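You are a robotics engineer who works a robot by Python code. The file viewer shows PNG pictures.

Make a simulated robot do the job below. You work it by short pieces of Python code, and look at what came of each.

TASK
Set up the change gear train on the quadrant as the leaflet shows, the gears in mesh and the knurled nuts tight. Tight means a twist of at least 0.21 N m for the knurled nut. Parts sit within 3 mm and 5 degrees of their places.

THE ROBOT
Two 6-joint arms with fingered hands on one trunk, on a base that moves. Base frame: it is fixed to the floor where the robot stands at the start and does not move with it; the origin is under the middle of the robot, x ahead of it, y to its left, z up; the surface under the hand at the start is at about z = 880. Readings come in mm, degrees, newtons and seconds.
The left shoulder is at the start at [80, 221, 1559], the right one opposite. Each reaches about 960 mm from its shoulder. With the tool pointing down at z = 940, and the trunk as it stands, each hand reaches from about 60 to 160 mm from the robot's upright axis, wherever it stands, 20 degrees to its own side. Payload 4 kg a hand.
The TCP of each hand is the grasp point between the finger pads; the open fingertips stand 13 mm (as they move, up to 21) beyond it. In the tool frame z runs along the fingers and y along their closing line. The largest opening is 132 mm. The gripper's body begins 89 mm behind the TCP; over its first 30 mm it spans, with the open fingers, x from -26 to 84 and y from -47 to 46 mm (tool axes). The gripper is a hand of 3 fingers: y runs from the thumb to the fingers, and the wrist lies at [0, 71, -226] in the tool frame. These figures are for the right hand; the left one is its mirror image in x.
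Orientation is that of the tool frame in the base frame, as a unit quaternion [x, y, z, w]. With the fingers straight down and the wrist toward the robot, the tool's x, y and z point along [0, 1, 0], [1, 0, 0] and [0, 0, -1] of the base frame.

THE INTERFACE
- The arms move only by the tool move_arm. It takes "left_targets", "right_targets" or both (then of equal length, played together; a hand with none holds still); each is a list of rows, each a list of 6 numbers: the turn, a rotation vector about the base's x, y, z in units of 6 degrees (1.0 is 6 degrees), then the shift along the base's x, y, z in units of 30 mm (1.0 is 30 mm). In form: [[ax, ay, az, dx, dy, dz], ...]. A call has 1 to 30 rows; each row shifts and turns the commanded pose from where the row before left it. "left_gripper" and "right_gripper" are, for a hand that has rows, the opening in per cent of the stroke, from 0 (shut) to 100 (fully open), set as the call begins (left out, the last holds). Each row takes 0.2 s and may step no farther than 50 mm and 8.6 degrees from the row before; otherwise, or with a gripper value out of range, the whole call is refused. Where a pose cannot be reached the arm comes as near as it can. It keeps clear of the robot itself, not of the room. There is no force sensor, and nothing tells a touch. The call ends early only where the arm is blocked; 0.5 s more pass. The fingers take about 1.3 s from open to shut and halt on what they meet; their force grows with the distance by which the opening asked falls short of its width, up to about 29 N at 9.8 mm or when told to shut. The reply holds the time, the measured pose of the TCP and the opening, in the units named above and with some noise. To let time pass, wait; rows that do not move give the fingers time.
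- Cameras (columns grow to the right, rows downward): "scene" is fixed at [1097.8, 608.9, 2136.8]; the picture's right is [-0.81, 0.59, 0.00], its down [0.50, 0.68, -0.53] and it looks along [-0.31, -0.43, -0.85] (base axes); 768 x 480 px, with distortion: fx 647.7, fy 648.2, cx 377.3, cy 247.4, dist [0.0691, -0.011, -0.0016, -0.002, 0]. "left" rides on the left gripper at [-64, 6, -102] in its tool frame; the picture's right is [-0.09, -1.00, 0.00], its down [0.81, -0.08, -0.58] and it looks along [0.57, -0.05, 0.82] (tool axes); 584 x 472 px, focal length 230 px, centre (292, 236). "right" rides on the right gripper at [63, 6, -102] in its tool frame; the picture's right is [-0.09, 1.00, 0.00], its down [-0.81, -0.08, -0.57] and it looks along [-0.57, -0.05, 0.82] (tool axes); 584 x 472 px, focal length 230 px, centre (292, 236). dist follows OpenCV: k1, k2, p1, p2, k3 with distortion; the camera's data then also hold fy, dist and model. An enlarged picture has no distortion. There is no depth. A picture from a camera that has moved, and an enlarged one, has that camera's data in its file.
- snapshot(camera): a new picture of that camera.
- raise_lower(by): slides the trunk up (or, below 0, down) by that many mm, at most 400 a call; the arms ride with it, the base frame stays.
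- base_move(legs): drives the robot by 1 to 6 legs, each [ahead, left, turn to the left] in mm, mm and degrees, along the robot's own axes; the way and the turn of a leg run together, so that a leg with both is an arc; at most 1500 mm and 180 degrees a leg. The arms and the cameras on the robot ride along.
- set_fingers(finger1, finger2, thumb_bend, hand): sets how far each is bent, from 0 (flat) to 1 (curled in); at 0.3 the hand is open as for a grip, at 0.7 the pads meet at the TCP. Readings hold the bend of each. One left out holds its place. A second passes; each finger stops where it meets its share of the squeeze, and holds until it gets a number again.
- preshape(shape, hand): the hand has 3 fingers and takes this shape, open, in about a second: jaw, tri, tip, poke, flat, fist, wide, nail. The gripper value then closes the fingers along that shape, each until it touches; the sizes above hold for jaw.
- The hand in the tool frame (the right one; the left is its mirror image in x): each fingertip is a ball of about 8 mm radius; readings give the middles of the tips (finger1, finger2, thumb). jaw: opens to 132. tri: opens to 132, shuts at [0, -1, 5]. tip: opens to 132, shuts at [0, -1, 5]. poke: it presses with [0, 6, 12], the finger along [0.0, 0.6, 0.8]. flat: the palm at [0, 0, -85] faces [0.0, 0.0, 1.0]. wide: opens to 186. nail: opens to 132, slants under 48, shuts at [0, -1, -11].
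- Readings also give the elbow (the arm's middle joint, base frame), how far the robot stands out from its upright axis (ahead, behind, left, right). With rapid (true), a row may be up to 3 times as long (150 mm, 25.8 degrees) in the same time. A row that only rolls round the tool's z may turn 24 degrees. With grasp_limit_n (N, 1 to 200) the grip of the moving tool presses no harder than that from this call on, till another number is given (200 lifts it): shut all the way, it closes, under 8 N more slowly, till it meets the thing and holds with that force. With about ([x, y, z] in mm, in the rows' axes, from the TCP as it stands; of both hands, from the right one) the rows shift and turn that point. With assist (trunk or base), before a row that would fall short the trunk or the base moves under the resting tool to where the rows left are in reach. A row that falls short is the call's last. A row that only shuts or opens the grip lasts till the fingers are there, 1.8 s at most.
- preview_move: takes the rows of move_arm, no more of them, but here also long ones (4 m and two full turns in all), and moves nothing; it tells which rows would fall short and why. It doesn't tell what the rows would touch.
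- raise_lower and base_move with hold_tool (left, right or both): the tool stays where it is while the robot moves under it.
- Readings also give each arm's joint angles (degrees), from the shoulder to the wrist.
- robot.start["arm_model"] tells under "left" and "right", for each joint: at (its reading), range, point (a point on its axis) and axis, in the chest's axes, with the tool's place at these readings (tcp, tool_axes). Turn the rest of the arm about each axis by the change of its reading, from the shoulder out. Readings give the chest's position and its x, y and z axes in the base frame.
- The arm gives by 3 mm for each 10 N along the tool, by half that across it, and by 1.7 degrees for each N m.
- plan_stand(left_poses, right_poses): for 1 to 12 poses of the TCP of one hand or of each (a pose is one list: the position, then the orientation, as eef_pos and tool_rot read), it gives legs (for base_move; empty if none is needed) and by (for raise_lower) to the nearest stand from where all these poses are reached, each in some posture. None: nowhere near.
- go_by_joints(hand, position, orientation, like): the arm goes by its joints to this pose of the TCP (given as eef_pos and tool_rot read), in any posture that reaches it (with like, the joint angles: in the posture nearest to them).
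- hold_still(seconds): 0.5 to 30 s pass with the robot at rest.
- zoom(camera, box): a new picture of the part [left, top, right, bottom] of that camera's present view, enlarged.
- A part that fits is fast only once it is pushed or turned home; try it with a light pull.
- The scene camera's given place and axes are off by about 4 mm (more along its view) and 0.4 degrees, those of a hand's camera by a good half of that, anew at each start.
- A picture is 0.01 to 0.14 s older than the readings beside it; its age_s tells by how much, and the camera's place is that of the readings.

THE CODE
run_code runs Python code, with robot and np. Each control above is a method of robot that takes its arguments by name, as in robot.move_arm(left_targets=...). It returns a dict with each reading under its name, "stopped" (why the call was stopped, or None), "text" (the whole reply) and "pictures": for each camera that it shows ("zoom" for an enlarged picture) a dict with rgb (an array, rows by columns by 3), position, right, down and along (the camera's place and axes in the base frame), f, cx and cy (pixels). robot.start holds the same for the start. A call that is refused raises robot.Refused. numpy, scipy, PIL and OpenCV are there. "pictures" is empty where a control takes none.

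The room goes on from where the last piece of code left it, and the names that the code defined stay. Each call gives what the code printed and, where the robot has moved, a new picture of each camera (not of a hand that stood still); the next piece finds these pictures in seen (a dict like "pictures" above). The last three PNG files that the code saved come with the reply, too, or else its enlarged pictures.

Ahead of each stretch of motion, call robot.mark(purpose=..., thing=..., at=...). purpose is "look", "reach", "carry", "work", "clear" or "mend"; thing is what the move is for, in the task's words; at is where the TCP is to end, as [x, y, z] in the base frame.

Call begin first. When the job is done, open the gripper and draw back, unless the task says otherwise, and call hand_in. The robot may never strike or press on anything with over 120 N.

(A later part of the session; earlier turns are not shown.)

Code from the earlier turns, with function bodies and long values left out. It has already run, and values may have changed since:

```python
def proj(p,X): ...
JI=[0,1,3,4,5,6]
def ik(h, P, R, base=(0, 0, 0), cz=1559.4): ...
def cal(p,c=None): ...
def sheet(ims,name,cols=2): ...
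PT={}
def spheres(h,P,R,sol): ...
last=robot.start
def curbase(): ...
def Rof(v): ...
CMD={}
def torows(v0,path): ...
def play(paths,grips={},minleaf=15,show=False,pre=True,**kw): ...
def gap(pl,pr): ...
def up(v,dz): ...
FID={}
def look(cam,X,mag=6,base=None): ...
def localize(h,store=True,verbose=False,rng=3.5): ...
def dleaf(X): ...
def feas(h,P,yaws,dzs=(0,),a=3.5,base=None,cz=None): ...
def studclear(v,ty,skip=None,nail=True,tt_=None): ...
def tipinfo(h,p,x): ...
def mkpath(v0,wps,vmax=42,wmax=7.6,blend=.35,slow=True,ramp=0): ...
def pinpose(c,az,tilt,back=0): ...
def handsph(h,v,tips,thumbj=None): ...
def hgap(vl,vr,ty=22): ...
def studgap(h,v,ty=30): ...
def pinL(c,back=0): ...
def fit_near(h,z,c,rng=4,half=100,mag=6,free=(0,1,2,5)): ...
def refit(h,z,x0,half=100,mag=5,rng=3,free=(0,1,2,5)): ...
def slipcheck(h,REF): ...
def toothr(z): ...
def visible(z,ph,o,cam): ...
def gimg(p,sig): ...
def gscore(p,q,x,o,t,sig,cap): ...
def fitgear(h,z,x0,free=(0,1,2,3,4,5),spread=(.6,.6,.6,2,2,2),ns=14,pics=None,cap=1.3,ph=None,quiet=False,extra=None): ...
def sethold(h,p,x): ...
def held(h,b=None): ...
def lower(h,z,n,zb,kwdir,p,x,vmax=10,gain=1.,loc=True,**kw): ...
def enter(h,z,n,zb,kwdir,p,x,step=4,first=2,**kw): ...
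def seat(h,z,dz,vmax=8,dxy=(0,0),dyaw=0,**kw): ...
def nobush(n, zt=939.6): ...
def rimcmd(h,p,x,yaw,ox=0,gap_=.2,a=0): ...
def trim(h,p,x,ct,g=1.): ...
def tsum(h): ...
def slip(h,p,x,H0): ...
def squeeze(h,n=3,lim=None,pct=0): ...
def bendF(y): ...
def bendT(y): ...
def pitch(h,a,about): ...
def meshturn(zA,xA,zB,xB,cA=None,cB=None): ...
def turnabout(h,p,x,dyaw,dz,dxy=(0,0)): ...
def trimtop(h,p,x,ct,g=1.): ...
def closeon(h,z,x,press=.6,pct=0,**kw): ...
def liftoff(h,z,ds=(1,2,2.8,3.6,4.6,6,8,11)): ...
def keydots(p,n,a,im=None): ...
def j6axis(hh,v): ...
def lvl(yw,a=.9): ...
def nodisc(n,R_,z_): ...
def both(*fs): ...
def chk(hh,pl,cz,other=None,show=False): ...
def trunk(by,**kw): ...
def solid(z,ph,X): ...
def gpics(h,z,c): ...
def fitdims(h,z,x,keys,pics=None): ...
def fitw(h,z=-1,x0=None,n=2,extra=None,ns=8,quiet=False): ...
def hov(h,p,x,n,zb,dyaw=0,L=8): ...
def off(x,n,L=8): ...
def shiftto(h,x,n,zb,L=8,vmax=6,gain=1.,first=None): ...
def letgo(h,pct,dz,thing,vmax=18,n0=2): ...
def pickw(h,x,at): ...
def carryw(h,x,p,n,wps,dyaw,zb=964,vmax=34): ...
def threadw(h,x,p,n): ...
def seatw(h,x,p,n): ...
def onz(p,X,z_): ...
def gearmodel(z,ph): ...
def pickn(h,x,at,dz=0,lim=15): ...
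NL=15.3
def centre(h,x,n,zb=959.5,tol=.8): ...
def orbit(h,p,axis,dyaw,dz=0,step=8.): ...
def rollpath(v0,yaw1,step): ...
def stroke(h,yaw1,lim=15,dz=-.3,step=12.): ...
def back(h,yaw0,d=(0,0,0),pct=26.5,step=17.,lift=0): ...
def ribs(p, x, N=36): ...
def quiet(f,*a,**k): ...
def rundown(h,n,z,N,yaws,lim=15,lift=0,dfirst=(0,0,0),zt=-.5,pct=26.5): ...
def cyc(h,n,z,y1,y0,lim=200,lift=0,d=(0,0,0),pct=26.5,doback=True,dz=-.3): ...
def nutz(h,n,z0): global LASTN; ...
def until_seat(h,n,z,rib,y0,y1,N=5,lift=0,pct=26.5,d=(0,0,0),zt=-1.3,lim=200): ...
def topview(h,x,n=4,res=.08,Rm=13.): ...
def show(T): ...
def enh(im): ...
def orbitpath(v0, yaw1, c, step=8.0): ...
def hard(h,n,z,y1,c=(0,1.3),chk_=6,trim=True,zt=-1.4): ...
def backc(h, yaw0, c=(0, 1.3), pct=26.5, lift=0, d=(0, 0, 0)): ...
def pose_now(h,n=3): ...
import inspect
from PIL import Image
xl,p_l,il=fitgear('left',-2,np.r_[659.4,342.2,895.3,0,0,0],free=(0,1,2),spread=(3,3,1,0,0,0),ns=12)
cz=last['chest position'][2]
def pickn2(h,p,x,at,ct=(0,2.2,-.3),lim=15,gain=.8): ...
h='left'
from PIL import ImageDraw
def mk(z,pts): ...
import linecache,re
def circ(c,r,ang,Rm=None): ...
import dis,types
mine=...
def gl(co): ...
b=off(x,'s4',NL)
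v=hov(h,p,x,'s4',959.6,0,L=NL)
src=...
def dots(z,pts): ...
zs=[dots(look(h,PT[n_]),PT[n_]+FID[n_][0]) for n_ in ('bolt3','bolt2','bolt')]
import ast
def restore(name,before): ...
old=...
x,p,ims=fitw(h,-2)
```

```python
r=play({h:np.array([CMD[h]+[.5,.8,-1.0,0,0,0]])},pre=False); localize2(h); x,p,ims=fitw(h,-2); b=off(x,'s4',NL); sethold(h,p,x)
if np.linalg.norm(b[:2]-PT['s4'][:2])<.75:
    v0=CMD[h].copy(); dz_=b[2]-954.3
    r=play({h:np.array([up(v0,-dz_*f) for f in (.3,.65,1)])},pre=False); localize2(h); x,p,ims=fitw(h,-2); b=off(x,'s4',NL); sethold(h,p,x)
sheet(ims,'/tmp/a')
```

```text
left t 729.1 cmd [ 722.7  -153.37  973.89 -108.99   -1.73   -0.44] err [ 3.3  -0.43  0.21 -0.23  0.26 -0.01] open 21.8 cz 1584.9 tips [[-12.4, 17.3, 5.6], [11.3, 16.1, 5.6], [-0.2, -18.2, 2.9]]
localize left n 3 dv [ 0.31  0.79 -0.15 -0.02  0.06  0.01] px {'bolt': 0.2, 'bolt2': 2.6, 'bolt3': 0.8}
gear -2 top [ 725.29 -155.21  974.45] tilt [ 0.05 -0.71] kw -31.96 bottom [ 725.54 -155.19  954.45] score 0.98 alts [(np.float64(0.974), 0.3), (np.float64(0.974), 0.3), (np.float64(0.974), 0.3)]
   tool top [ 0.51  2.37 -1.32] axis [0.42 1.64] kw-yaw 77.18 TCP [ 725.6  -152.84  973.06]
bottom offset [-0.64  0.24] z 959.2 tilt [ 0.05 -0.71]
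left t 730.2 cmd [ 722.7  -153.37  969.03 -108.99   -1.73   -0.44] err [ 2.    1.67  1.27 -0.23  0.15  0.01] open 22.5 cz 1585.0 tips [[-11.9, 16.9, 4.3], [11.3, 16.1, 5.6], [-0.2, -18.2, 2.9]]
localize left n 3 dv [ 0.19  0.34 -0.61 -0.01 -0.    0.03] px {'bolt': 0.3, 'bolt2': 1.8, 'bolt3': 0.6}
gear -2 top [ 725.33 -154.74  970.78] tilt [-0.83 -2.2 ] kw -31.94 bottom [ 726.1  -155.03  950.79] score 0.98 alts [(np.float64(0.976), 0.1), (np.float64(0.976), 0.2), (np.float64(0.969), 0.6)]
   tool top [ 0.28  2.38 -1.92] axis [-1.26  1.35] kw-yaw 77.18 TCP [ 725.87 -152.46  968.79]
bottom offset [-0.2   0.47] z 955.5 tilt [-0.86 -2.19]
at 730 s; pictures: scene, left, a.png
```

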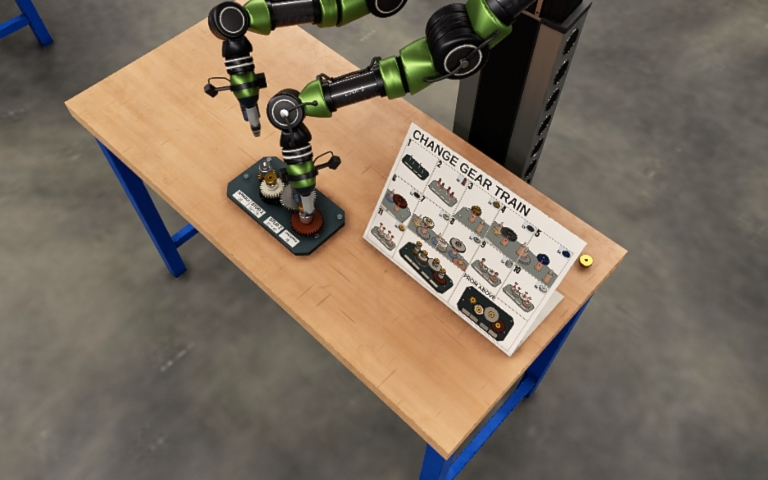

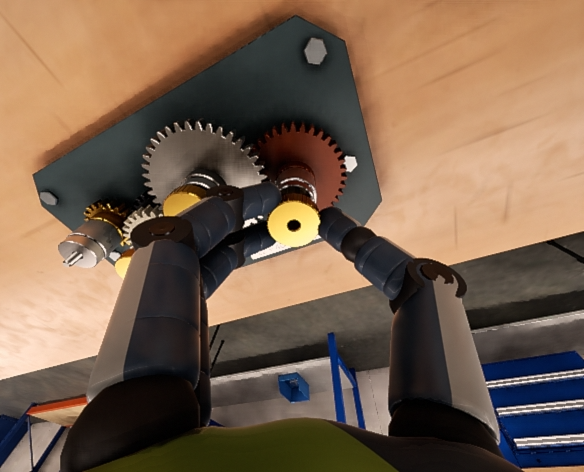

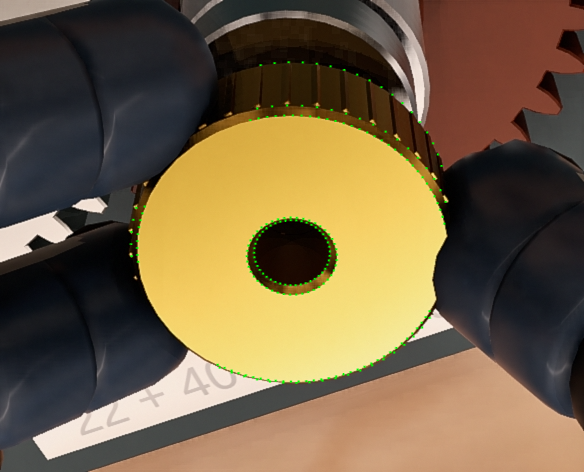

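```python
v0=CMD[h]+[.8,-.7,-.3,0,0,0]
r=play({h:np.array([v0,up(v0,-1.7),up(v0,-3.4)])},pre=False); localize2(h); x,p,ims=fitw(h,-2); b=off(x,'s4',NL); sethold(h,p,x)
if 966.6<x[2]<969.5:
    v0=CMD[h].copy(); dz_=x[2]-964.5
    r=play({h:np.array([up(v0,-dz_*f) for f in (.5,1)])},pre=False); localize2(h); x,p,ims=fitw(h,-2); b=off(x,'s4',NL); sethold(h,p,x)
tipinfo(h,p,x); sheet(ims,'/tmp/a')
```

```text
left t 731.2 cmd [ 723.5  -154.07  965.33 -108.99   -1.73   -0.44] err [ 3.1   0.87 -1.23 -0.23  0.26 -0.01] open 22.6 cz 1585.7 tips [[-11.9, 16.9, 4.3], [11.3, 16.1, 5.6], [-0.2, -18.2, 2.9]]
localize left n 3 dv [ 0.21  0.54  0.71  0.   -0.01  0.13] px {'l2b': 0.6, 'bolt': 0.2, 'bolt2': 0.8}
gear -2 top [ 726.12 -155.38  966.71] tilt [ 0.41 -0.22] kw -31.94 bottom [ 726.19 -155.24  946.71] score 0.96 alts [(np.float64(0.958), 0.2), (np.float64(0.955), 0.2), (np.float64(0.946), 0.7)]
   tool top [ 0.46  2.46 -2.18] axis [0.96 1.81] kw-yaw 77.18 TCP [ 726.51 -152.97  964.47]
bottom offset [0.06 0.17] z 951.4 tilt [ 0.44 -0.21]
left t 732.0 cmd [ 723.5  -154.07  963.13 -108.99   -1.73   -0.44] err [ 3.2   0.87  0.57 -0.23  0.26 -0.01] open 22.5 cz 1585.8 tips [[-11.9, 16.9, 4.3], [11.3, 16.1, 5.6], [-0.2, -18.2, 2.9]]
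localize left n 4 dv [ 0.28  0.61  0.75 -0.   -0.02  0.14] px {'l2b': 0.8, 'bolt': 0.3, 'bolt2': 2.6, 'bolt3': 8.6}
gear -2 top [ 726.38 -155.39  966.43] tilt [ 0.48 -0.56] kw -31.95 bottom [ 726.58 -155.22  946.44] score 0.96 alts [(np.float64(0.959), 0.4), (np.float64(0.959), 0.4), (np.float64(0.958), 0.4)]
   tool top [ 0.57  2.44 -2.24] axis [0.7 2. ] kw-yaw 77.18 TCP [ 726.66 -152.96  964.13]
bottom offset [0.4  0.18] z 951.1 tilt [ 0.49 -0.55]
tips below top [6.2 7.2 5.9] radius [19.2 17.6 20.5]
at 732 s; pictures: scene, left, a.png
```

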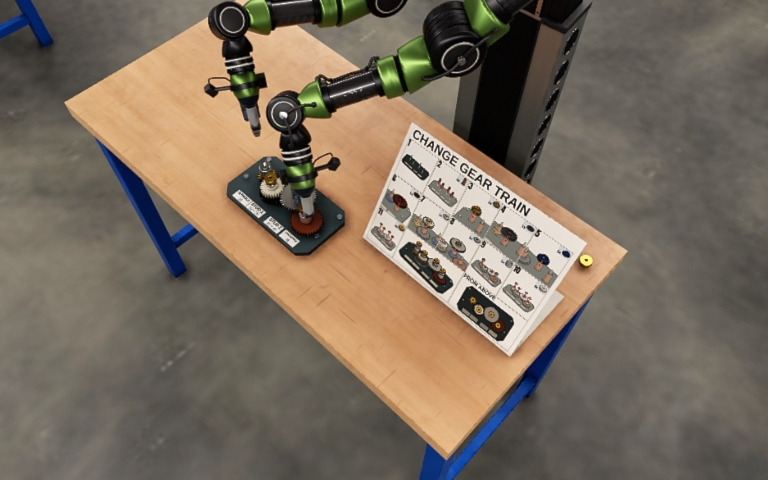

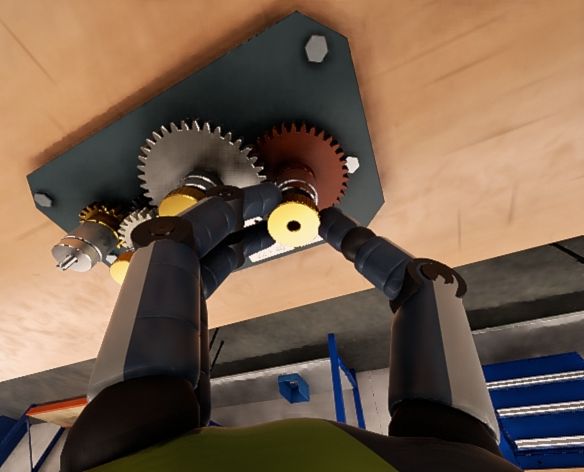

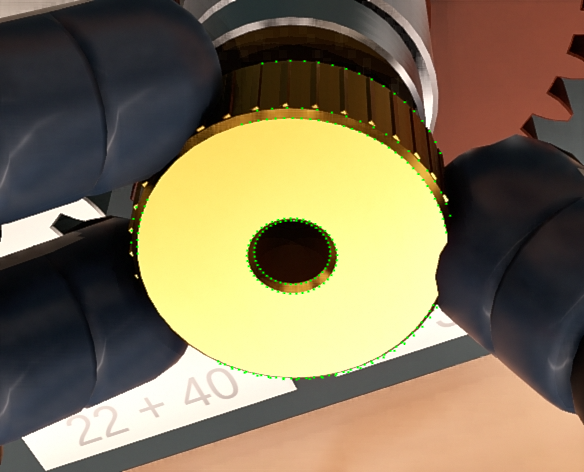

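```python
pl=orbit(h,p,PT['s4'],-74,dz=-.2); o=chk(h,pl,cz,other=CMD['right']); print([(a[0],a[1],a[2]) for a in o]); print([studclear(v,18,skip='s4',nail=False) for v in pl[::3]])
assert min(a[0] for a in o)>8 and min(a[1] for a in o)>18
robot.mark(purpose='work',thing='knurled nut',at=[float(a) for a in pl[-1][:3]])
r=play({h:pl}); x,p,ims=nutz(h,'s4',966.); x2,p,ims=fitw(h,-2); off(x2,'s4',NL); sheet(ims,'/tmp/a')
```

```text
[(35, 63, 81), (38, 54, 86), (42, 46, 92), (46, 40, 99), (51, 35, 106), (53, 32, 114), (46, 30, 122), (36, 29, 131), (25, 27, 133), (18, 27, 132)]
[{'s1': 109.7, 's2': 59.2, 's3': 7.2}, {'s1': 114.9, 's2': 65.9, 's3': 8.2}, {'s1': 125.4, 's2': 70.7, 's3': 15.1}, {'s1': 132.0, 's2': 76.6, 's3': 21.3}]
left t 734.6 cmd [ 725.49 -156.39  962.93 -182.99   -0.9     1.54] err [ 3.41  1.39  0.77 -0.17  0.13 -0.06] open 22.8 cz 1585.6 tips [[-11.9, 16.9, 4.3], [11.3, 16.1, 5.6], [-0.2, -18.2, 2.9]]
NUT s4 top 965.55 on-axis 965.76 off [ 0.15 -0.14] tool [ 0.7   2.59 -2.05] TCP-CMD [3.35 1.33 0.5 ] dyaw -0.23 ribs 6.0 q5.3
gear -2 top [ 726.28 -155.52  965.67] tilt [0.17 0.21] kw -106.04 bottom [ 726.2  -155.46  945.67] score 0.89 alts [(np.float64(0.895), 0.0), (np.float64(0.895), 0.0), (np.float64(0.895), 0.0)]
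   tool top [ 0.65  2.59 -2.17] axis [1.31 1.19] kw-yaw -282.82 TCP [ 728.84 -155.06  963.42]
bottom offset [ 0.1  -0.04] z 950.4 tilt [0.18 0.22]
at 735 s; pictures: scene, left, a.png
```

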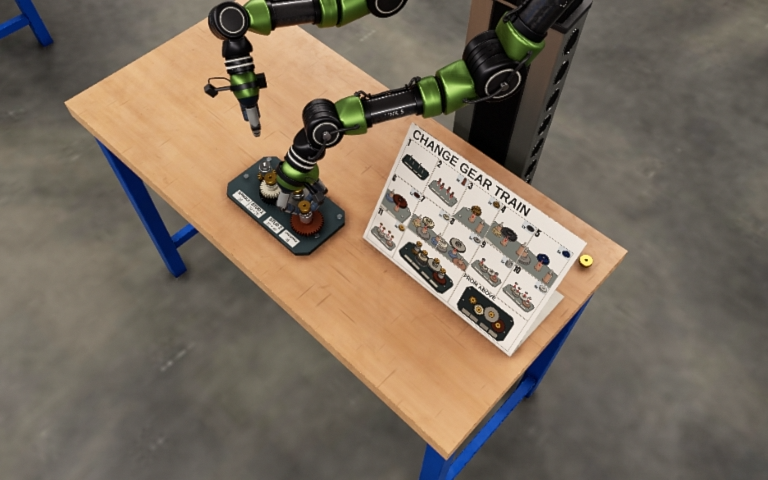

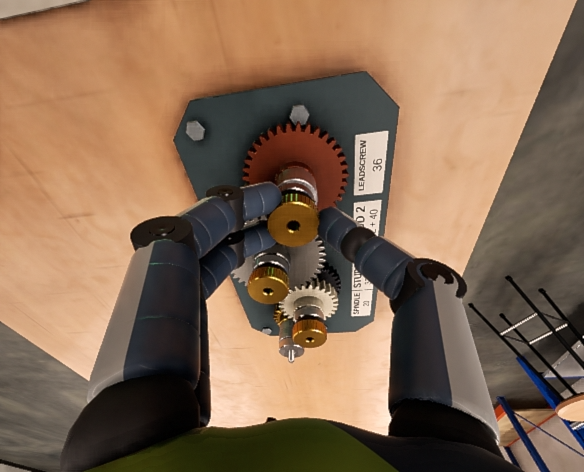

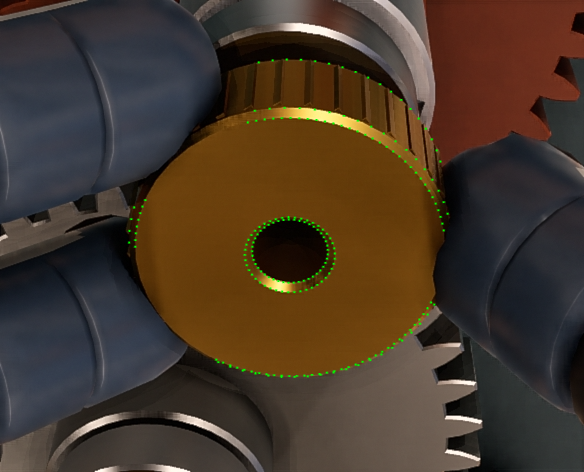

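```python
cz=last['chest position'][2]
feas('right',[*(PT['s4'][:2]+[2.5,-.9]),962],list(range(-26,-60,-4))+list(range(-134,-155,-3)),dzs=(0,20),a=0)
feas('left',[284.8,290.7,895],range(-40,-130,-8),dzs=(0,35,70),a=0)
v0=CMD['left'].copy()
for wp in ([np.r_[v0[:2],995,-182,0,0],(680,-190,1000,-172),(590,-215,990,-162),(410,-200,975,-166),(318,-100,972,-156),(308,30,968,-120),(288,270,965,-78),(282,290,932,-75)],
           [np.r_[v0[:2],995,-182,0,0],(680,-180,1000,-172),(590,-190,990,-162),(410,-180,975,-166),(318,-90,972,-156),(300,30,968,-120),(285,270,965,-78),(282,290,932,-75)]):
    pl=np.r_[[v0]*2,mkpath(v0,wp)]
    o=chk('left',pl,cz,other=CMD['right']); print(len(pl),[(a[0],a[1],a[2]) for a in o])
print([studclear(v,25,nail=False) for v in pl[1:7]])
```

```text
z+0  -26:m4/l111 -30:m5/l111 -34:m7/l111 -38:m8/l111 -42:m10/l111 -46:m12/l112 -50:m14/l113 -54:m16/l114 -58:m18/l116 -134:m20/l134 -137:m16/l133 -140:m12/l131 -143:m7/l130 -146:m3/l129 -149:m-1/l128 -152:m-5/l127
z+20  -26:m0/l119 -30:m2/l119 -34:m3/l119 -38:m5/l119 -42:m7/l120 -46:m9/l121 -50:m11/l122 -54:m13/l123 -58:m15/l125 -134:m19/l140 -137:m15/l139 -140:m11/l138 -143:m7/l137 -146:m2/l135 -149:m-1/l134 -152:m-5/l132
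z+0  -40:m31/l19 -48:m37/l26 -56:m43/l35 -64:m43/l44 -72:m42/l54 -80:m41/l63 -88:m40/l64 -96:m30/l64 -104:m15/l64 -112:m-1/l61 -120:m3/l55 -128:m19/l50
z+35  -40:m27/l24 -48:m33/l32 -56:m38/l41 -64:m38/l50 -72:m37/l60 -80:m37/l69 -88:m36/l70 -96:m27/l70 -104:m13/l70 -112:m-2/l67 -120:m1/l61 -128:m17/l56
z+70  -40:m23/l36 -48:m28/l43 -56:m33/l51 -64:m32/l59 -72:m31/l68 -80:m30/l76 -88:m30/l76 -96:m24/l76 -104:m11/l76 -112:m-2/l72 -120:m1/l67 -128:m15/l61
26 [(18, 27, 132), (18, 27, 132), (19, 34, 135), (30, 44, 119), (40, 53, 108), (45, 60, 95), (41, 53, 73), (39, 41, 62), (37, 34, 50), (35, 49, 40), (32, 74, 46), (30, 62, 70), (28, 64, 102), (25, 81, 136), (23, 88, 162), (22, 87, 180), (21, 88, 199), (22, 88, 221), (24, 89, 248), (23, 90, 281), (23, 91, 319), (24, 87, 354), (26, 83, 312), (28, 79, 282), (34, 70, 274), (37, 67, 274)]
26 [(18, 27, 132), (18, 27, 132), (19, 33, 135), (29, 42, 125), (39, 47, 122), (45, 48, 112), (41, 31, 95), (40, 17, 84), (38, 12, 70), (36, 36, 61), (34, 54, 66), (31, 49, 88), (29, 61, 119), (26, 81, 150), (23, 88, 173), (22, 90, 189), (21, 92, 205), (22, 94, 226), (23, 96, 252), (23, 96, 285), (23, 97, 322), (24, 92, 353), (25, 87, 308), (28, 82, 280), (34, 71, 273), (37, 67, 274)]
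[{'s1': 133.6, 's2': 79.4, 's3': 21.6, 's4': 7.2}, {'s1': 136.9, 's2': 88.9, 's3': 27.8, 's4': 23.8}, {'s1': 131.7, 's2': 84.2, 's3': 34.2, 's4': 29.2}, {'s1': 134.7, 's2': 91.4, 's3': 33.8, 's4': 48.3}, {'s1': 147.8, 's2': 110.0, 's3': 55.6, 's4': 71.6}, {'s1': 167.4, 's2': 137.9, 's3': 81.9, 's4': 101.6}]
at 735 s; pictures: none, as the robot has not moved
```

```python
pl=np.r_[[v0]*2,mkpath(v0,[np.r_[v0[:2],995,-182,0,0],(680,-190,1000,-172),(590,-215,990,-162),(410,-200,975,-166),(318,-100,972,-156),(308,30,968,-120),(288,270,965,-78),(282,290,932,-75)])]
t4=PT['s4'][:2]+[2.8,-1.1]
pr=np.r_[[CMD['right']]*13,mkpath(CMD['right'],[(718,-260,1003,-72),np.r_[t4+[0,-6],1000,-42],np.r_[t4,980,-32]])]
g_=gap(pl,pr); print(len(pr),g_,[o[0] for o in chk('right',pr,cz)][13:]); assert min(g_)>35
print([studclear(np.r_[PT['s4'][:2],960.5,y,0,0],25.7,skip='s4',nail=False)['s3'] for y in range(-32,-145,-8)])
robot.mark(purpose='reach',thing='knurled nut',at=[*map(float,t4),980.])
r=play({'left':pl,'right':pr},{'left':26})
h='right'; x,p,ims=nutz(h,'s4',965.8)
xl,p_l,il=fitgear('left',-2,np.r_[284.8,290.7,895.3,0,0,0],free=(0,1,2),spread=(3,3,1,0,0,0),ns=12)
sheet(ims+il,'/tmp/a')
```

```text
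25 [132, 132, 135, 119, 108, 95, 73, 61, 50, 40, 45, 70, 102, 135, 162, 180, 197, 216, 239, 267, 298, 328, 347, 324, 311, 308] [22, 19, 17, 15, 13, 11, 9, 7, 6, 4, 4, 3]
[18.2, 18.0, 14.1, 9.7, 5.5, 2.0, -0.2, -0.7, 0.4, 1.8, 0.8, -0.6, -0.5, 1.2, 4.4]
left hand would fall short: row 23, 24, 25, 26 (row 23: the arm would meet the robot's body; short by 22.0 mm and 4.0 degrees; another posture of the arm reaches the last pose; with assist the robot looks for a place from which the rows are in reach)
left fingertips at the last pose, as now bent (base frame): [[277.0, 271.0, 927.0], [300.0, 277.0, 926.0], [279.0, 308.0, 928.0]]
right fingertips at the last pose, as now bent (base frame): [[754.0, -159.0, 975.0], [741.0, -179.0, 976.0], [703.0, -142.0, 977.0]]
Traceback (most recent call last):
  File "code359", line 7, in <module>
    r=play({'left':pl,'right':pr},{'left':26})
  File "code26", line 14, in play
    if 'fall short' in t: print(t); raise RuntimeError('short')
                                    ^^^^^^^^^^^^^^^^^^^^^^^^^^^
RuntimeError: short
at 735 s; pictures: scene
```

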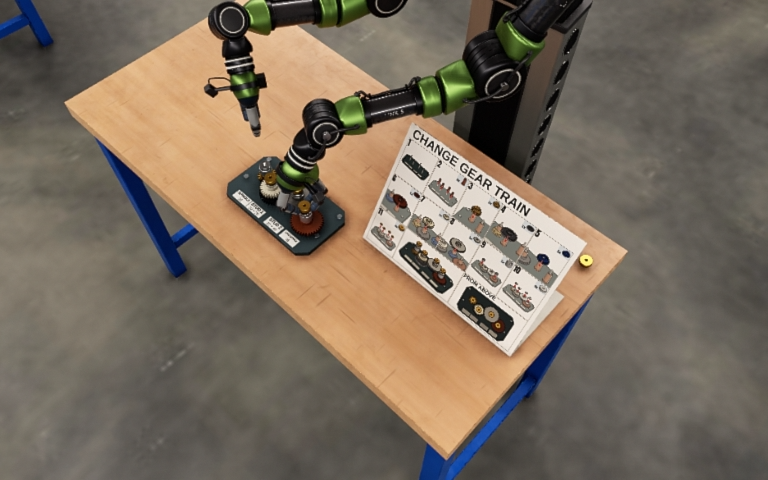

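```python
for zz in (960.5,963,965,967,969): print(zz,[studclear(np.r_[PT['s4'][:2],zz,y,0,0],25.7,skip='s4',nail=False)['s3'] for y in range(-32,-145,-8)])
print('closed',[studclear(np.r_[PT['s4'][:2],960.5,y,0,0],17,skip='s4',nail=False)['s3'] for y in range(-32,-145,-8)])
chk('left',pl[14:],cz,show=True)
head=[np.r_[v0[:2],995,-182,0,0],(680,-190,1000,-172),(590,-215,990,-162),(410,-200,975,-166),(318,-100,972,-156)]
for tail in ([(308,30,968,-120),(300,180,965,-85),(286,275,960,-65),(282,290,932,-62)],[(308,30,968,-120),(300,180,965,-100),(286,275,960,-88),(282,290,932,-88)],[(308,30,968,-120),(300,180,955,-85),(286,275,945,-70),(282,290,932,-70)],[(308,30,968,-115),(300,180,955,-75),(286,275,945,-52),(282,290,932,-50)]):
    q_=np.r_[[v0]*2,mkpath(v0,head+tail)]; t_=robot.preview_move(left_targets=torows(v0,q_))['text']; o=chk('left',q_,cz); print(tail[-1],len(q_),min(a[0] for a in o[3:]),min(a[1] for a in o[3:]),t_[:260])
```

```text
960.5 [18.2, 18.0, 14.1, 9.7, 5.5, 2.0, -0.2, -0.7, 0.4, 1.8, 0.8, -0.6, -0.5, 1.2, 4.4]
963 [20.7, 18.0, 14.1, 10.0, 6.2, 3.1, 1.3, 1.0, 1.9, 4.1, 2.5, 1.1, 1.1, 2.5, 5.2]
965 [21.8, 18.0, 14.3, 10.4, 6.9, 4.1, 2.5, 2.2, 3.3, 5.5, 3.8, 2.4, 2.2, 3.5, 6.0]
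967 [21.8, 18.0, 14.4, 10.8, 7.6, 5.1, 3.7, 3.6, 4.6, 6.8, 5.1, 3.7, 3.5, 4.5, 6.7]
969 [21.8, 18.1, 14.6, 11.3, 8.3, 6.1, 4.9, 4.8, 5.9, 8.0, 6.5, 5.0, 4.7, 5.6, 7.6]
closed [18.2, 18.0, 14.6, 10.7, 7.4, 5.1, 3.9, 3.7, 4.6, 6.6, 5.1, 3.9, 3.7, 4.6, 6.6]
[ 316.  -72.  971. -148.] (23, 88, None, [-79.0, -31.0, 120.0, -40.0, -92.0, -85.0])
[ 314.  -44.  970. -141.] (22, 87, None, [-75.0, -34.0, 121.0, -40.0, -93.0, -82.0])
[ 312.  -17.  969. -133.] (21, 88, None, [-69.0, -36.0, 122.0, -39.0, -94.0, -79.0])
[ 309.   12.  969. -126.] (22, 88, None, [-62.0, -38.0, 123.0, -39.0, -93.0, -78.0])
[ 307.   46.  968. -118.] (24, 89, None, [-50.0, -41.0, 123.0, -40.0, -89.0, -80.0])
[ 303.   85.  967. -110.] (23, 90, None, [-34.0, -42.0, 124.0, -41.0, -82.0, -86.0])
[ 300.  126.  967. -103.] (23, 91, None, [-13.0, -42.0, 124.0, -40.0, -74.0, -96.0])
[297. 168. 966. -96.] (24, 87, None, [6.0, -40.0, 123.0, -39.0, -67.0, -106.0])
[293. 209. 966. -89.] (26, 83, None, [20.0, -36.0, 121.0, -36.0, -65.0, -114.0])
[290. 251. 965. -81.] (28, 79, None, [30.0, -31.0, 119.0, -35.0, -65.0, -118.0])
[284. 283. 944. -76.] (34, 70, None, [36.0, -27.0, 113.0, -35.0, -63.0, -118.0])
[282. 290. 932. -75.] (37, 67, None, [38.0, -26.0, 110.0, -35.0, -62.0, -117.0])
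(282, 290, 932, -62) 28 21 33 left hand would fall short: row 25, 26, 27, 28 (row 25: the arm would meet the robot's body; short by 19.0 mm and 4.0 degrees; another posture of the arm reaches the last pose; with assist the robot looks for a place from which the rows are in reach)
left fing
(282, 290, 932, -88) 26 21 33 left hand would fall short: row 23, 24, 25, 26 (row 23: the arm would meet the robot's body; short by 26.0 mm and 3.0 degrees; no clear posture reaches the last pose from here; it does with the base 100.0 mm ahead and 0.0 to the left; it does with the tool tur
(282, 290, 932, -70) 27 21 33 left hand would fall short: row 25, 26, 27 (row 25: the arm would meet the robot's body; short by 41.0 mm and 6.0 degrees; another posture of the arm reaches the last pose; with assist the robot looks for a place from which the rows are in reach)
left fingerti
(282, 290, 932, -50) 29 19 34 left hand would fall short: row 26, 27, 28, 29 (row 26: the arm would meet the robot's body; short by 8.0 mm and 2.0 degrees; another posture of the arm reaches the last pose; with assist the robot looks for a place from which the rows are in reach)
left finge
at 735 s; pictures: scene
```

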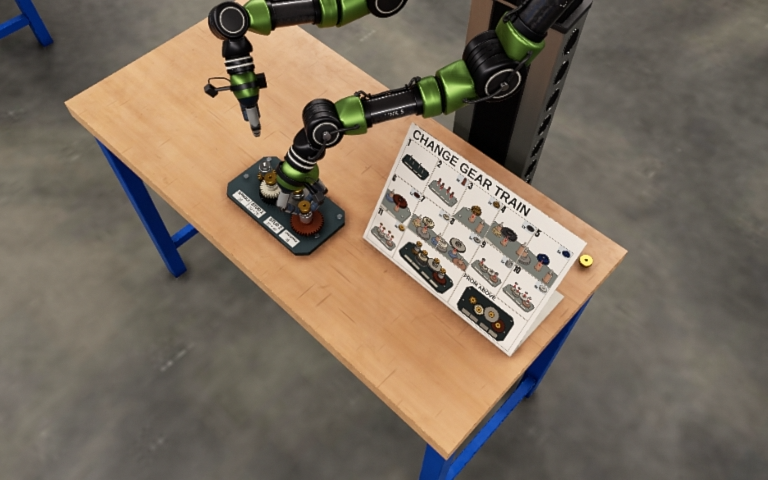

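```python
b_,_=curbase()
for yw in range(-70,130,10):
    vv=np.r_[284.8,290.7,895,yw,0,0]; S=ik('left',vv[:3],Rof(vv),b_,cz); s_=''
    for q in S:
        X,rr=spheres('left',vv[:3],Rof(vv),q); s_+=' | m%d leaf %d %s'%(q[1],(dleaf(X)-rr).min(),q[0][JI].round(0).tolist())
    print(yw,s_)
for yw in (-58,-52,-46,-40,-34):
    tail=[(308,30,968,-115),(300,170,960,-70),(284,270,950,yw-2),(282,290,932,yw),(282,290,896,yw)]
    q_=mkpath(v0,head+tail,vmax=50,wmax=9.5); t_=robot.preview_move(left_targets=torows(v0,q_))['text']; o=chk('left',q_,cz); print(yw,len(q_),min(a[0] for a in o[3:]),min(a[1] for a in o[3:]),t_[:200])
```

```text
-70  | m42 leaf 51 [36.0, -23.0, 102.0, -39.0, -61.0, -108.0] | m22 leaf 51 [36.0, -23.0, 102.0, 141.0, 61.0, 72.0]
-60  | m44 leaf 40 [35.0, -22.0, 101.0, -40.0, -69.0, -99.0] | m24 leaf 40 [35.0, -22.0, 101.0, 140.0, 69.0, 81.0]
-50  | m38 leaf 29 [34.0, -20.0, 100.0, -41.0, -76.0, -91.0] | m24 leaf 29 [34.0, -20.0, 100.0, 139.0, 76.0, 89.0]
-40  | m31 leaf 19 [34.0, -18.0, 98.0, -41.0, -83.0, -83.0] | m24 leaf 19 [34.0, -18.0, 98.0, 139.0, 83.0, 97.0]
-30  | m25 leaf 10 [34.0, -16.0, 97.0, -39.0, -90.0, -76.0] | m23 leaf 10 [34.0, -16.0, 97.0, 141.0, 90.0, 104.0]
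-20  | m19 leaf 3 [35.0, -14.0, 95.0, -38.0, -96.0, -69.0] | m19 leaf 3 [35.0, -14.0, 95.0, 142.0, 96.0, 111.0]
-10  | m14 leaf -1 [36.0, -13.0, 94.0, -35.0, -101.0, -62.0] | m14 leaf -1 [36.0, -13.0, 94.0, 145.0, 101.0, 118.0]
0  | m9 leaf -5 [37.0, -11.0, 93.0, -32.0, -106.0, -55.0] | m9 leaf -5 [37.0, -11.0, 93.0, 148.0, 106.0, 125.0]
10  | m4 leaf -6 [39.0, -10.0, 91.0, -29.0, -110.0, -47.0] | m4 leaf -6 [39.0, -10.0, 91.0, 151.0, 110.0, 133.0]
20  | m1 leaf -5 [40.0, -9.0, 90.0, -24.0, -114.0, -39.0] | m1 leaf -5 [40.0, -9.0, 90.0, 156.0, 114.0, 141.0]
30  | m-2 leaf -1 [42.0, -8.0, 89.0, -20.0, -117.0, -31.0] | m-2 leaf -1 [42.0, -8.0, 89.0, 160.0, 117.0, 149.0]
40  | m-4 leaf 5 [44.0, -7.0, 89.0, -15.0, -119.0, -23.0] | m-4 leaf 5 [44.0, -7.0, 89.0, 165.0, 119.0, 157.0]
50  | m-6 leaf 15 [46.0, -6.0, 88.0, -9.0, -121.0, -14.0] | m-7 leaf 15 [46.0, -6.0, 88.0, 171.0, 121.0, 166.0]
60  | m-6 leaf 26 [49.0, -6.0, 88.0, -3.0, -122.0, -5.0] | m-12 leaf 26 [49.0, -6.0, 88.0, 177.0, 122.0, 175.0]
70  | m-6 leaf 25 [51.0, -6.0, 88.0, 3.0, -122.0, 5.0] | m-13 leaf 25 [51.0, -6.0, 88.0, -177.0, 122.0, -175.0]
80  | m-6 leaf 21 [53.0, -6.0, 88.0, 9.0, -121.0, 14.0] | m-7 leaf 21 [53.0, -6.0, 88.0, -171.0, 121.0, -166.0]
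90  | m-4 leaf 18 [55.0, -7.0, 89.0, 15.0, -119.0, 23.0] | m-4 leaf 18 [55.0, -7.0, 89.0, -165.0, 119.0, -157.0]
100  | m-2 leaf 18 [57.0, -8.0, 89.0, 20.0, -117.0, 31.0] | m-2 leaf 18 [57.0, -8.0, 89.0, -160.0, 117.0, -149.0]
110  | m0 leaf 20 [59.0, -9.0, 90.0, 24.0, -114.0, 39.0] | m0 leaf 20 [59.0, -9.0, 90.0, -156.0, 114.0, -141.0]
120  | m4 leaf 26 [60.0, -10.0, 91.0, 29.0, -110.0, 47.0] | m4 leaf 26 [60.0, -10.0, 91.0, -151.0, 110.0, -133.0]
-58 23 19 34 left hand would fall short: row 20, 21, 22, 23 (row 20: the arm would meet the robot's body; short by 4.0 mm and 1.0 degrees; another posture of the arm reaches the last pose; with assist the robot lo
-52 23 19 34 left hand would fall short: row 20, 21, 22, 23 (row 20: the arm would meet the robot's body; short by 6.0 mm and 1.0 degrees; another posture of the arm reaches the last pose; with assist the robot lo
-46 24 19 28 left hand would fall short: row 21, 22, 23, 24 (row 21: the arm would meet the robot's body; short by 12.0 mm and 3.0 degrees; another posture of the arm reaches the last pose; with assist the robot l
-40 24 19 22 left hand would fall short: row 21, 22, 23, 24 (row 21: the arm would meet the robot's body; short by 16.0 mm and 4.0 degrees; another posture of the arm reaches the last pose; with assist the robot l
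-34 25 19 17 left hand would fall short: row 22, 23, 24, 25 (row 22: the arm would meet the robot's body; short by 23.0 mm and 8.0 degrees; another posture of the arm reaches the last pose; with assist the robot l
at 735 s; pictures: scene
```

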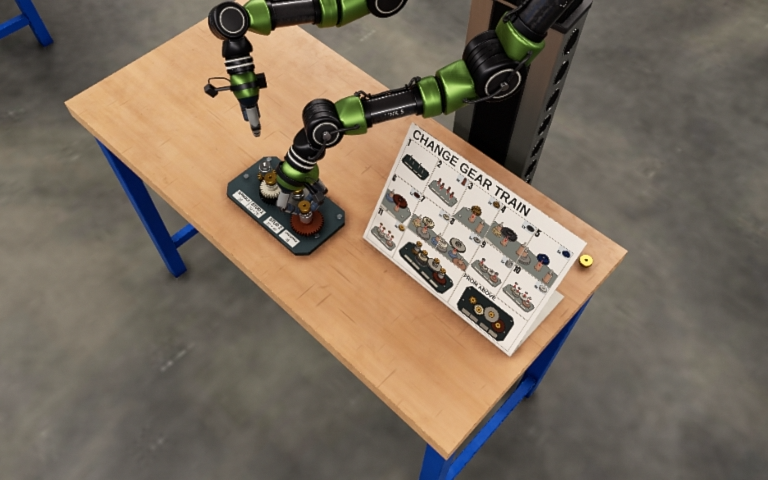

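```python
def tryroute(tail,vm=50,wm=9.5):
    q_=mkpath(v0,head+tail,vmax=vm,wmax=wm,slow=False); t_=robot.preview_move(left_targets=torows(v0,q_))['text']; o=chk('left',q_,cz)
    m_=re.search(r'row (\d+):',t_); bad=None
    if m_: i_=int(m_.group(1))-1; bad=(q_[i_][:4].round(0).tolist(),o[i_][3][:3],'ok before',q_[i_-1][:4].round(0).tolist(),o[i_-1][3][:3],re.search(r'short by [^;]*',t_).group(0))
    print(tail[-2:],len(q_),'m',min(a[0] for a in o[3:]),'leaf',min(a[1] for a in o[3:]),bad); return t_
for yw in (-60,-52,-45):
    for zz in (925,915):
        tryroute([(312,30,950,-115),(308,170,zz,-68),(290,255,zz,yw),(283,290,zz,yw),(283,290,896,yw)])
tryroute([(312,30,950,-115),(308,170,900,-68),(290,255,896,-52),(283,290,896,-52)])
```

```text
[(283, 290, 925, -60), (283, 290, 896, -60)] 22 m 21 leaf 37 ([288.0, 266.0, 925.0, -60.0], [30.0, -25.0, 108.0], 'ok before', [298.0, 218.0, 925.0, -63.0], [18.0, -29.0, 111.0], 'short by 48.0 mm and 3.0 degrees')
[(283, 290, 915, -60), (283, 290, 896, -60)] 22 m 21 leaf 37 ([289.0, 258.0, 915.0, -60.0], [28.0, -25.0, 107.0], 'ok before', [299.0, 211.0, 915.0, -64.0], [16.0, -29.0, 109.0], 'short by 39.0 mm and 3.0 degrees')
[(283, 290, 925, -52), (283, 290, 896, -52)] 22 m 21 leaf 33 ([288.0, 266.0, 925.0, -52.0], [30.0, -24.0, 107.0], 'ok before', [298.0, 218.0, 925.0, -59.0], [18.0, -28.0, 110.0], 'short by 44.0 mm and 7.0 degrees')
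[(283, 290, 915, -52), (283, 290, 896, -52)] 22 m 21 leaf 33 ([289.0, 258.0, 915.0, -52.0], [28.0, -24.0, 106.0], 'ok before', [300.0, 210.0, 915.0, -60.0], [15.0, -29.0, 109.0], 'short by 34.0 mm and 6.0 degrees')
[(283, 290, 925, -45), (283, 290, 896, -45)] 23 m 21 leaf 26 None
[(283, 290, 915, -45), (283, 290, 896, -45)] 23 m 21 leaf 26 ([289.0, 259.0, 915.0, -45.0], [28.0, -23.0, 105.0], 'ok before', [297.0, 222.0, 915.0, -54.0], [19.0, -27.0, 108.0], 'short by 31.0 mm and 7.0 degrees')
[(290, 255, 896, -52), (283, 290, 896, -52)] 22 m 21 leaf 33 ([293.0, 243.0, 897.0, -54.0], [24.0, -25.0, 103.0], 'ok before', [303.0, 196.0, 899.0, -63.0], [11.0, -29.0, 106.0], 'short by 15.0 mm and 3.0 degrees')
at 735 s; pictures: scene
```

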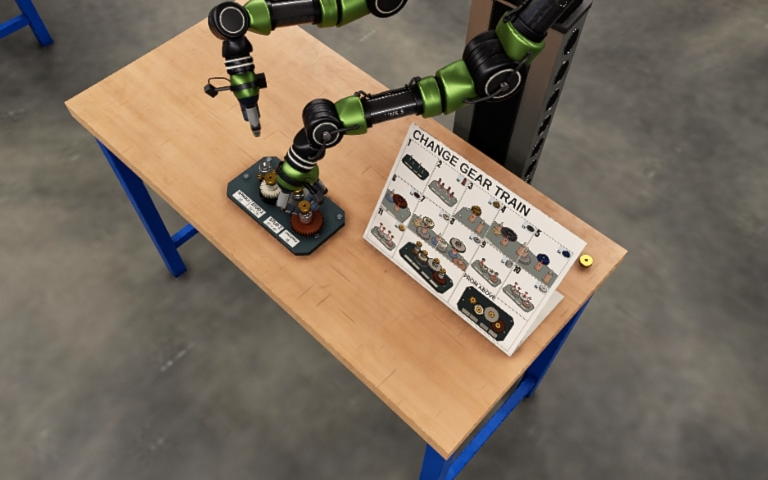

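```python
Ssh=ik('left',v0[:3],Rof(v0),b_,cz)[0][2]; print(Ssh)
def poseat(az,rad,zz,dy=-95):
    A=np.radians(az+b_[2]); W=Ssh[:2]+rad*np.array([np.cos(A),np.sin(A)]); yw=az+b_[2]+dy
    return np.r_[W-71*np.array([np.cos(np.radians(yw)),np.sin(np.radians(yw))]),zz,yw,0,0]
BND={}
for zz in (896,930):
  for az in (10,16,22,28,34,40,46):
    far=[np.r_[v0[:2],1000,-182,0,0],poseat(-10,480,1000),poseat(az,420,zz)]
    q0=mkpath(v0,far,vmax=110,wmax=20,slow=False); rads=np.arange(300,140,-9.); q_=np.r_[q0,[poseat(az,rd,zz) for rd in rads]]
    t_=robot.preview_move(left_targets=torows(v0,q_))['text']; m_=re.search(r'row (\d+):',t_)
    if m_:
        i_=int(m_.group(1))-1; o=chk('left',q_[i_-1:i_+1],cz); print(zz,az,'last ok rad',rads[i_-len(q0)-1] if i_>len(q0) else 'early',o[0][3][:3],re.search(r'row \d+: [^;]*;[^;]*',t_).group(0))
    else: print(zz,az,'all ok')
for yw in (-75,-60,-52,-45,-40):
    W=np.array([284.8,290.7])-2.2*np.array([np.cos(np.radians(yw)),np.sin(np.radians(yw))])+71*np.array([np.cos(np.radians(yw)),np.sin(np.radians(yw))])-Ssh[:2]; print(yw,'rad %.0f az %.0f'%(np.linalg.norm(W),np.degrees(np.arctan2(W[1],W[0]))-b_[2]))
```

```text
[ 174.15   53.34 1583.  ]
896 10 all ok
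896 16 last ok rad 156.0 [16.0, -32.0, 107.0] row 25: the arm would meet the robot's body; short by 12.0 mm and 0.0 degrees
896 22 last ok rad 201.0 [22.0, -26.0, 104.0] row 21: the arm would meet the robot's body; short by 7.0 mm and 0.0 degrees
896 28 last ok rad 201.0 [28.0, -26.0, 104.0] row 21: the arm would meet the robot's body; short by 4.0 mm and 0.0 degrees
896 34 last ok rad 192.0 [34.0, -27.0, 104.0] row 23: the arm would meet the robot's body; short by 10.0 mm and 0.0 degrees
896 40 last ok rad 192.0 [40.0, -27.0, 104.0] row 23: the arm would meet the robot's body; short by 11.0 mm and 0.0 degrees
896 46 last ok rad 201.0 [46.0, -26.0, 104.0] row 22: the arm would meet the robot's body; short by 5.0 mm and 0.0 degrees
930 10 all ok
930 16 last ok rad 165.0 [16.0, -32.0, 113.0] row 24: the arm would meet the robot's body; short by 10.0 mm and 0.0 degrees
930 22 last ok rad 210.0 [22.0, -26.0, 110.0] row 20: the arm would meet the robot's body; short by 9.0 mm and 0.0 degrees
930 28 last ok rad 210.0 [28.0, -26.0, 110.0] row 20: the arm would meet the robot's body; short by 3.0 mm and 0.0 degrees
930 34 last ok rad 201.0 [34.0, -27.0, 110.0] row 22: the arm would meet the robot's body; short by 10.0 mm and 0.0 degrees
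930 40 last ok rad 201.0 [40.0, -27.0, 110.0] row 22: the arm would meet the robot's body; short by 12.0 mm and 0.0 degrees
930 46 last ok rad 210.0 [46.0, -26.0, 110.0] row 21: the arm would meet the robot's body; short by 5.0 mm and 0.0 degrees
-75 rad 214 az 38
-60 rad 229 az 35
-52 rad 239 az 35
-45 rad 247 az 34
-40 rad 253 az 34
at 735 s; pictures: scene
```

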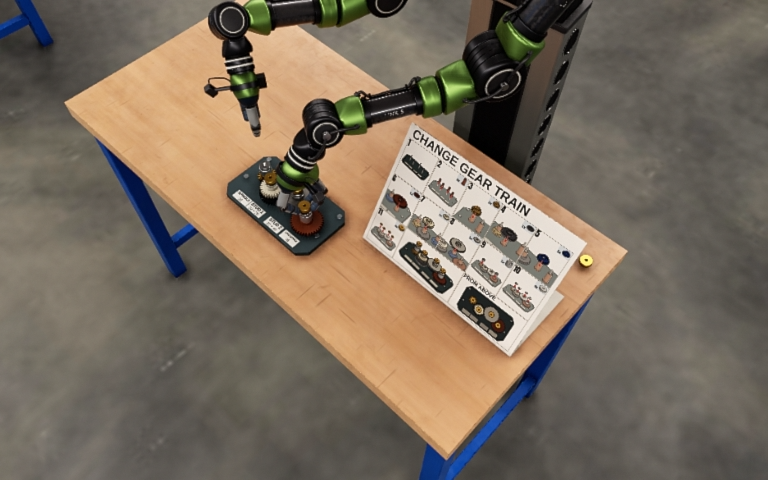

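```python
def atw(az,rad,zz,yw):
    A=np.radians(az+b_[2]); W=Ssh[:2]+rad*np.array([np.cos(A),np.sin(A)])
    return np.r_[W-71*np.array([np.cos(np.radians(yw)),np.sin(np.radians(yw))]),zz,yw,0,0]
for az in (0,8,16,22,28,34):
    print(az,[(yw,chk('left',[atw(az,224,932,yw)],cz)[0][:2]) for yw in (-110,-95,-80,-70,-60)],atw(az,224,932,-80)[:2].round(0))
TAIL=[(318,20,955,-122),atw(0,205,940,-100),atw(16,225,932,-82),atw(27,228,930,-68),np.r_[282,291,929,-60,0,0]]
print(np.round(TAIL[1:],0))
pl=np.r_[[v0]*2,mkpath(v0,head+TAIL)]
o=chk('left',pl,cz,other=CMD['right']); print(len(pl),[(a[0],a[1],a[3][1]) for a in o])
print(robot.preview_move(left_targets=torows(v0,np.r_[pl[2:],[up(pl[-1],-33)]]))['text'][:300])
```

```text
0 [(-110, (38, -35)), (-95, (38, -18)), (-80, (32, -1)), (-70, (26, -1)), (-60, (20, -1))] [378. 183.]
8 [(-110, (38, -30)), (-95, (38, -13)), (-80, (37, 4)), (-70, (31, 4)), (-60, (25, 4))] [367. 212.]
16 [(-110, (38, -21)), (-95, (38, -4)), (-80, (38, 13)), (-70, (36, 13)), (-60, (30, 13))] [353. 240.]
22 [(-110, (34, -17)), (-95, (38, 5)), (-80, (38, 22)), (-70, (38, 22)), (-60, (34, 22))] [340. 259.]
28 [(-110, (27, -5)), (-95, (38, 17)), (-80, (38, 34)), (-70, (38, 34)), (-60, (37, 34))] [325. 277.]
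34 [(-110, (20, 11)), (-95, (38, 30)), (-80, (38, 47)), (-70, (38, 48)), (-60, (38, 48))] [308. 293.]
[[ 384.  178.  940. -100.    0.    0.]
 [ 356.  241.  932.  -82.    0.    0.]
 [ 316.  273.  930.  -68.    0.    0.]
 [ 282.  291.  929.  -60.    0.    0.]]
28 [(18, 27, 24.0), (18, 27, 24.0), (19, 34, 23.0), (30, 44, 20.0), (40, 53, 17.0), (45, 60, 13.0), (41, 53, 9.0), (38, 40, 4.0), (37, 34, -1.0), (35, 50, -6.0), (32, 73, -11.0), (30, 62, -16.0), (28, 65, -22.0), (25, 81, -27.0), (23, 85, -31.0), (23, 82, -33.0), (23, 80, -35.0), (25, 74, -36.0), (28, 60, -37.0), (29, 41, -35.0), (31, 21, -32.0), (34, 4, -28.0), (36, 2, -26.0), (38, 8, -24.0), (39, 17, -23.0), (39, 26, -23.0), (39, 42, -23.0), (39, 48, -23.0)]
every row is in reach
left fingertips at the last pose, as now bent (base frame): [[282.0, 271.0, 890.0], [303.0, 283.0, 889.0], [275.0, 307.0, 892.0]]
at 735 s; pictures: scene
```

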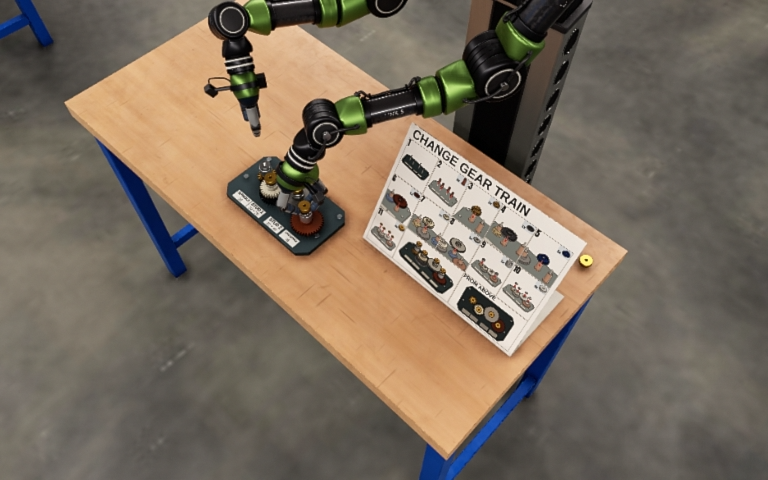

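```python
TAIL=[(312,20,955,-118),atw(0,172,938,-86),atw(13,198,930,-77),atw(21,216,928,-72),atw(28,224,928,-66),np.r_[282,291,928,-60,0,0]]
print(np.round(TAIL[1:],0))
pl=np.r_[[v0]*2,mkpath(v0,head+TAIL)]
o=chk('left',pl,cz,other=CMD['right']); print(len(pl),[(a[0],a[1],a[3][0],a[3][1]) for a in o[12:]])
print(robot.preview_move(left_targets=torows(v0,np.r_[pl[2:],[up(pl[-1],-32)]]))['text'][:300])
# denser check of the last stretch
q_=np.r_[mkpath(v0,head+TAIL[:2],vmax=100,wmax=18,slow=False),mkpath(TAIL[1],TAIL[2:],vmax=8,slow=False)]; print(len(q_),robot.preview_move(left_targets=torows(v0,q_[:30]))['text'][:200], min(a[1] for a in chk('left',q_[-18:],cz)))
```

```text
[[335. 170. 938. -86.   0.   0.]
 [332. 217. 930. -77.   0.   0.]
 [326. 249. 928. -72.   0.   0.]
 [308. 272. 928. -66.   0.   0.]
 [282. 291. 928. -60.   0.   0.]]
28 [(28, 61, -77.0, -20.0), (26, 77, -80.0, -25.0), (23, 87, -80.0, -30.0), (22, 86, -76.0, -32.0), (21, 86, -72.0, -33.0), (21, 85, -67.0, -35.0), (22, 84, -59.0, -37.0), (25, 81, -49.0, -38.0), (28, 75, -35.0, -38.0), (29, 65, -20.0, -36.0), (31, 53, -8.0, -34.0), (33, 43, 3.0, -31.0), (36, 33, 14.0, -27.0), (39, 29, 24.0, -24.0), (39, 42, 32.0, -23.0), (39, 48, 36.0, -23.0)]
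every row is in reach
left fingertips at the last pose, as now bent (base frame): [[282.0, 271.0, 891.0], [303.0, 283.0, 890.0], [275.0, 307.0, 892.0]]
27 every row is in reach
left fingertips at the last pose, as now bent (base frame): [[282.0, 271.0, 923.0], [303.0, 283.0, 922.0], [275.0, 307.0, 924.0]] 28
at 735 s; pictures: scene
```

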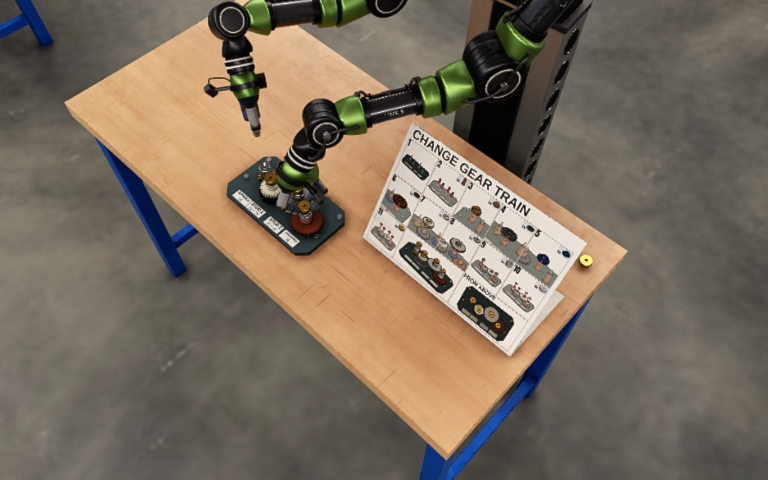

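```python
pr=np.r_[[CMD['right']]*13,mkpath(CMD['right'],[(718,-260,1003,-72),np.r_[t4+[0,-6],1000,-42],np.r_[t4,980,-32]])]
g_=gap(pl,pr); print(min(g_)); assert min(g_)>35
robot.mark(purpose='reach',thing='knurled nut',at=[*map(float,t4),980.])
r=play({'left':pl,'right':pr},{'left':26})
h='right'; x,p,ims=nutz(h,'s4',965.8)
xl,p_l,il=fitgear('left',-2,np.r_[284.8,290.7,895.3,0,0,0],free=(0,1,2),spread=(3,3,1,0,0,0),ns=12)
sheet(ims+il,'/tmp/a')
```

```text
41
left t 742.1 cmd [282. 291. 928. -60.   0.   0.] err [ 1.2   0.9  -1.8  -0.57  0.13  0.39] open 34.0 cz 1584.6 tips [[-11.7, 24.3, 5.0], [12.4, 24.5, 5.0], [-0.3, -25.6, 4.4]]
right t 742.1 cmd [ 728.92 -156.54  980.    -32.      0.      0.  ] err [-1.52 -0.46  2.1   0.98 -0.06  0.1 ] open 33.2 cz 1584.6 tips [[11.7, 25.7, 5.7], [-11.5, 24.8, 4.8], [-0.7, -26.4, 4.7]]
NUT s4 top 965.54 on-axis 965.88 off [-0.15 -0.12] tool [-0.5  -0.99 17.33] TCP-CMD [-1.83  0.95  2.87] dyaw 1.02 ribs 6.3 q4.4
gear -2 top [283.78 292.32 894.3 ] tilt [0. 0.] kw 0.00 bottom [283.78 292.32 874.3 ] score 0.91 alts [(np.float64(0.906), 0.0), (np.float64(0.906), 0.0), (np.float64(0.906), 0.0)]
   tool top [ 0.25  0.7  31.16] axis [-0.24 -0.2 ] kw-yaw 60.40 TCP [283.39 292.78 925.46]
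at 742 s; pictures: scene, right, left, a.png
```

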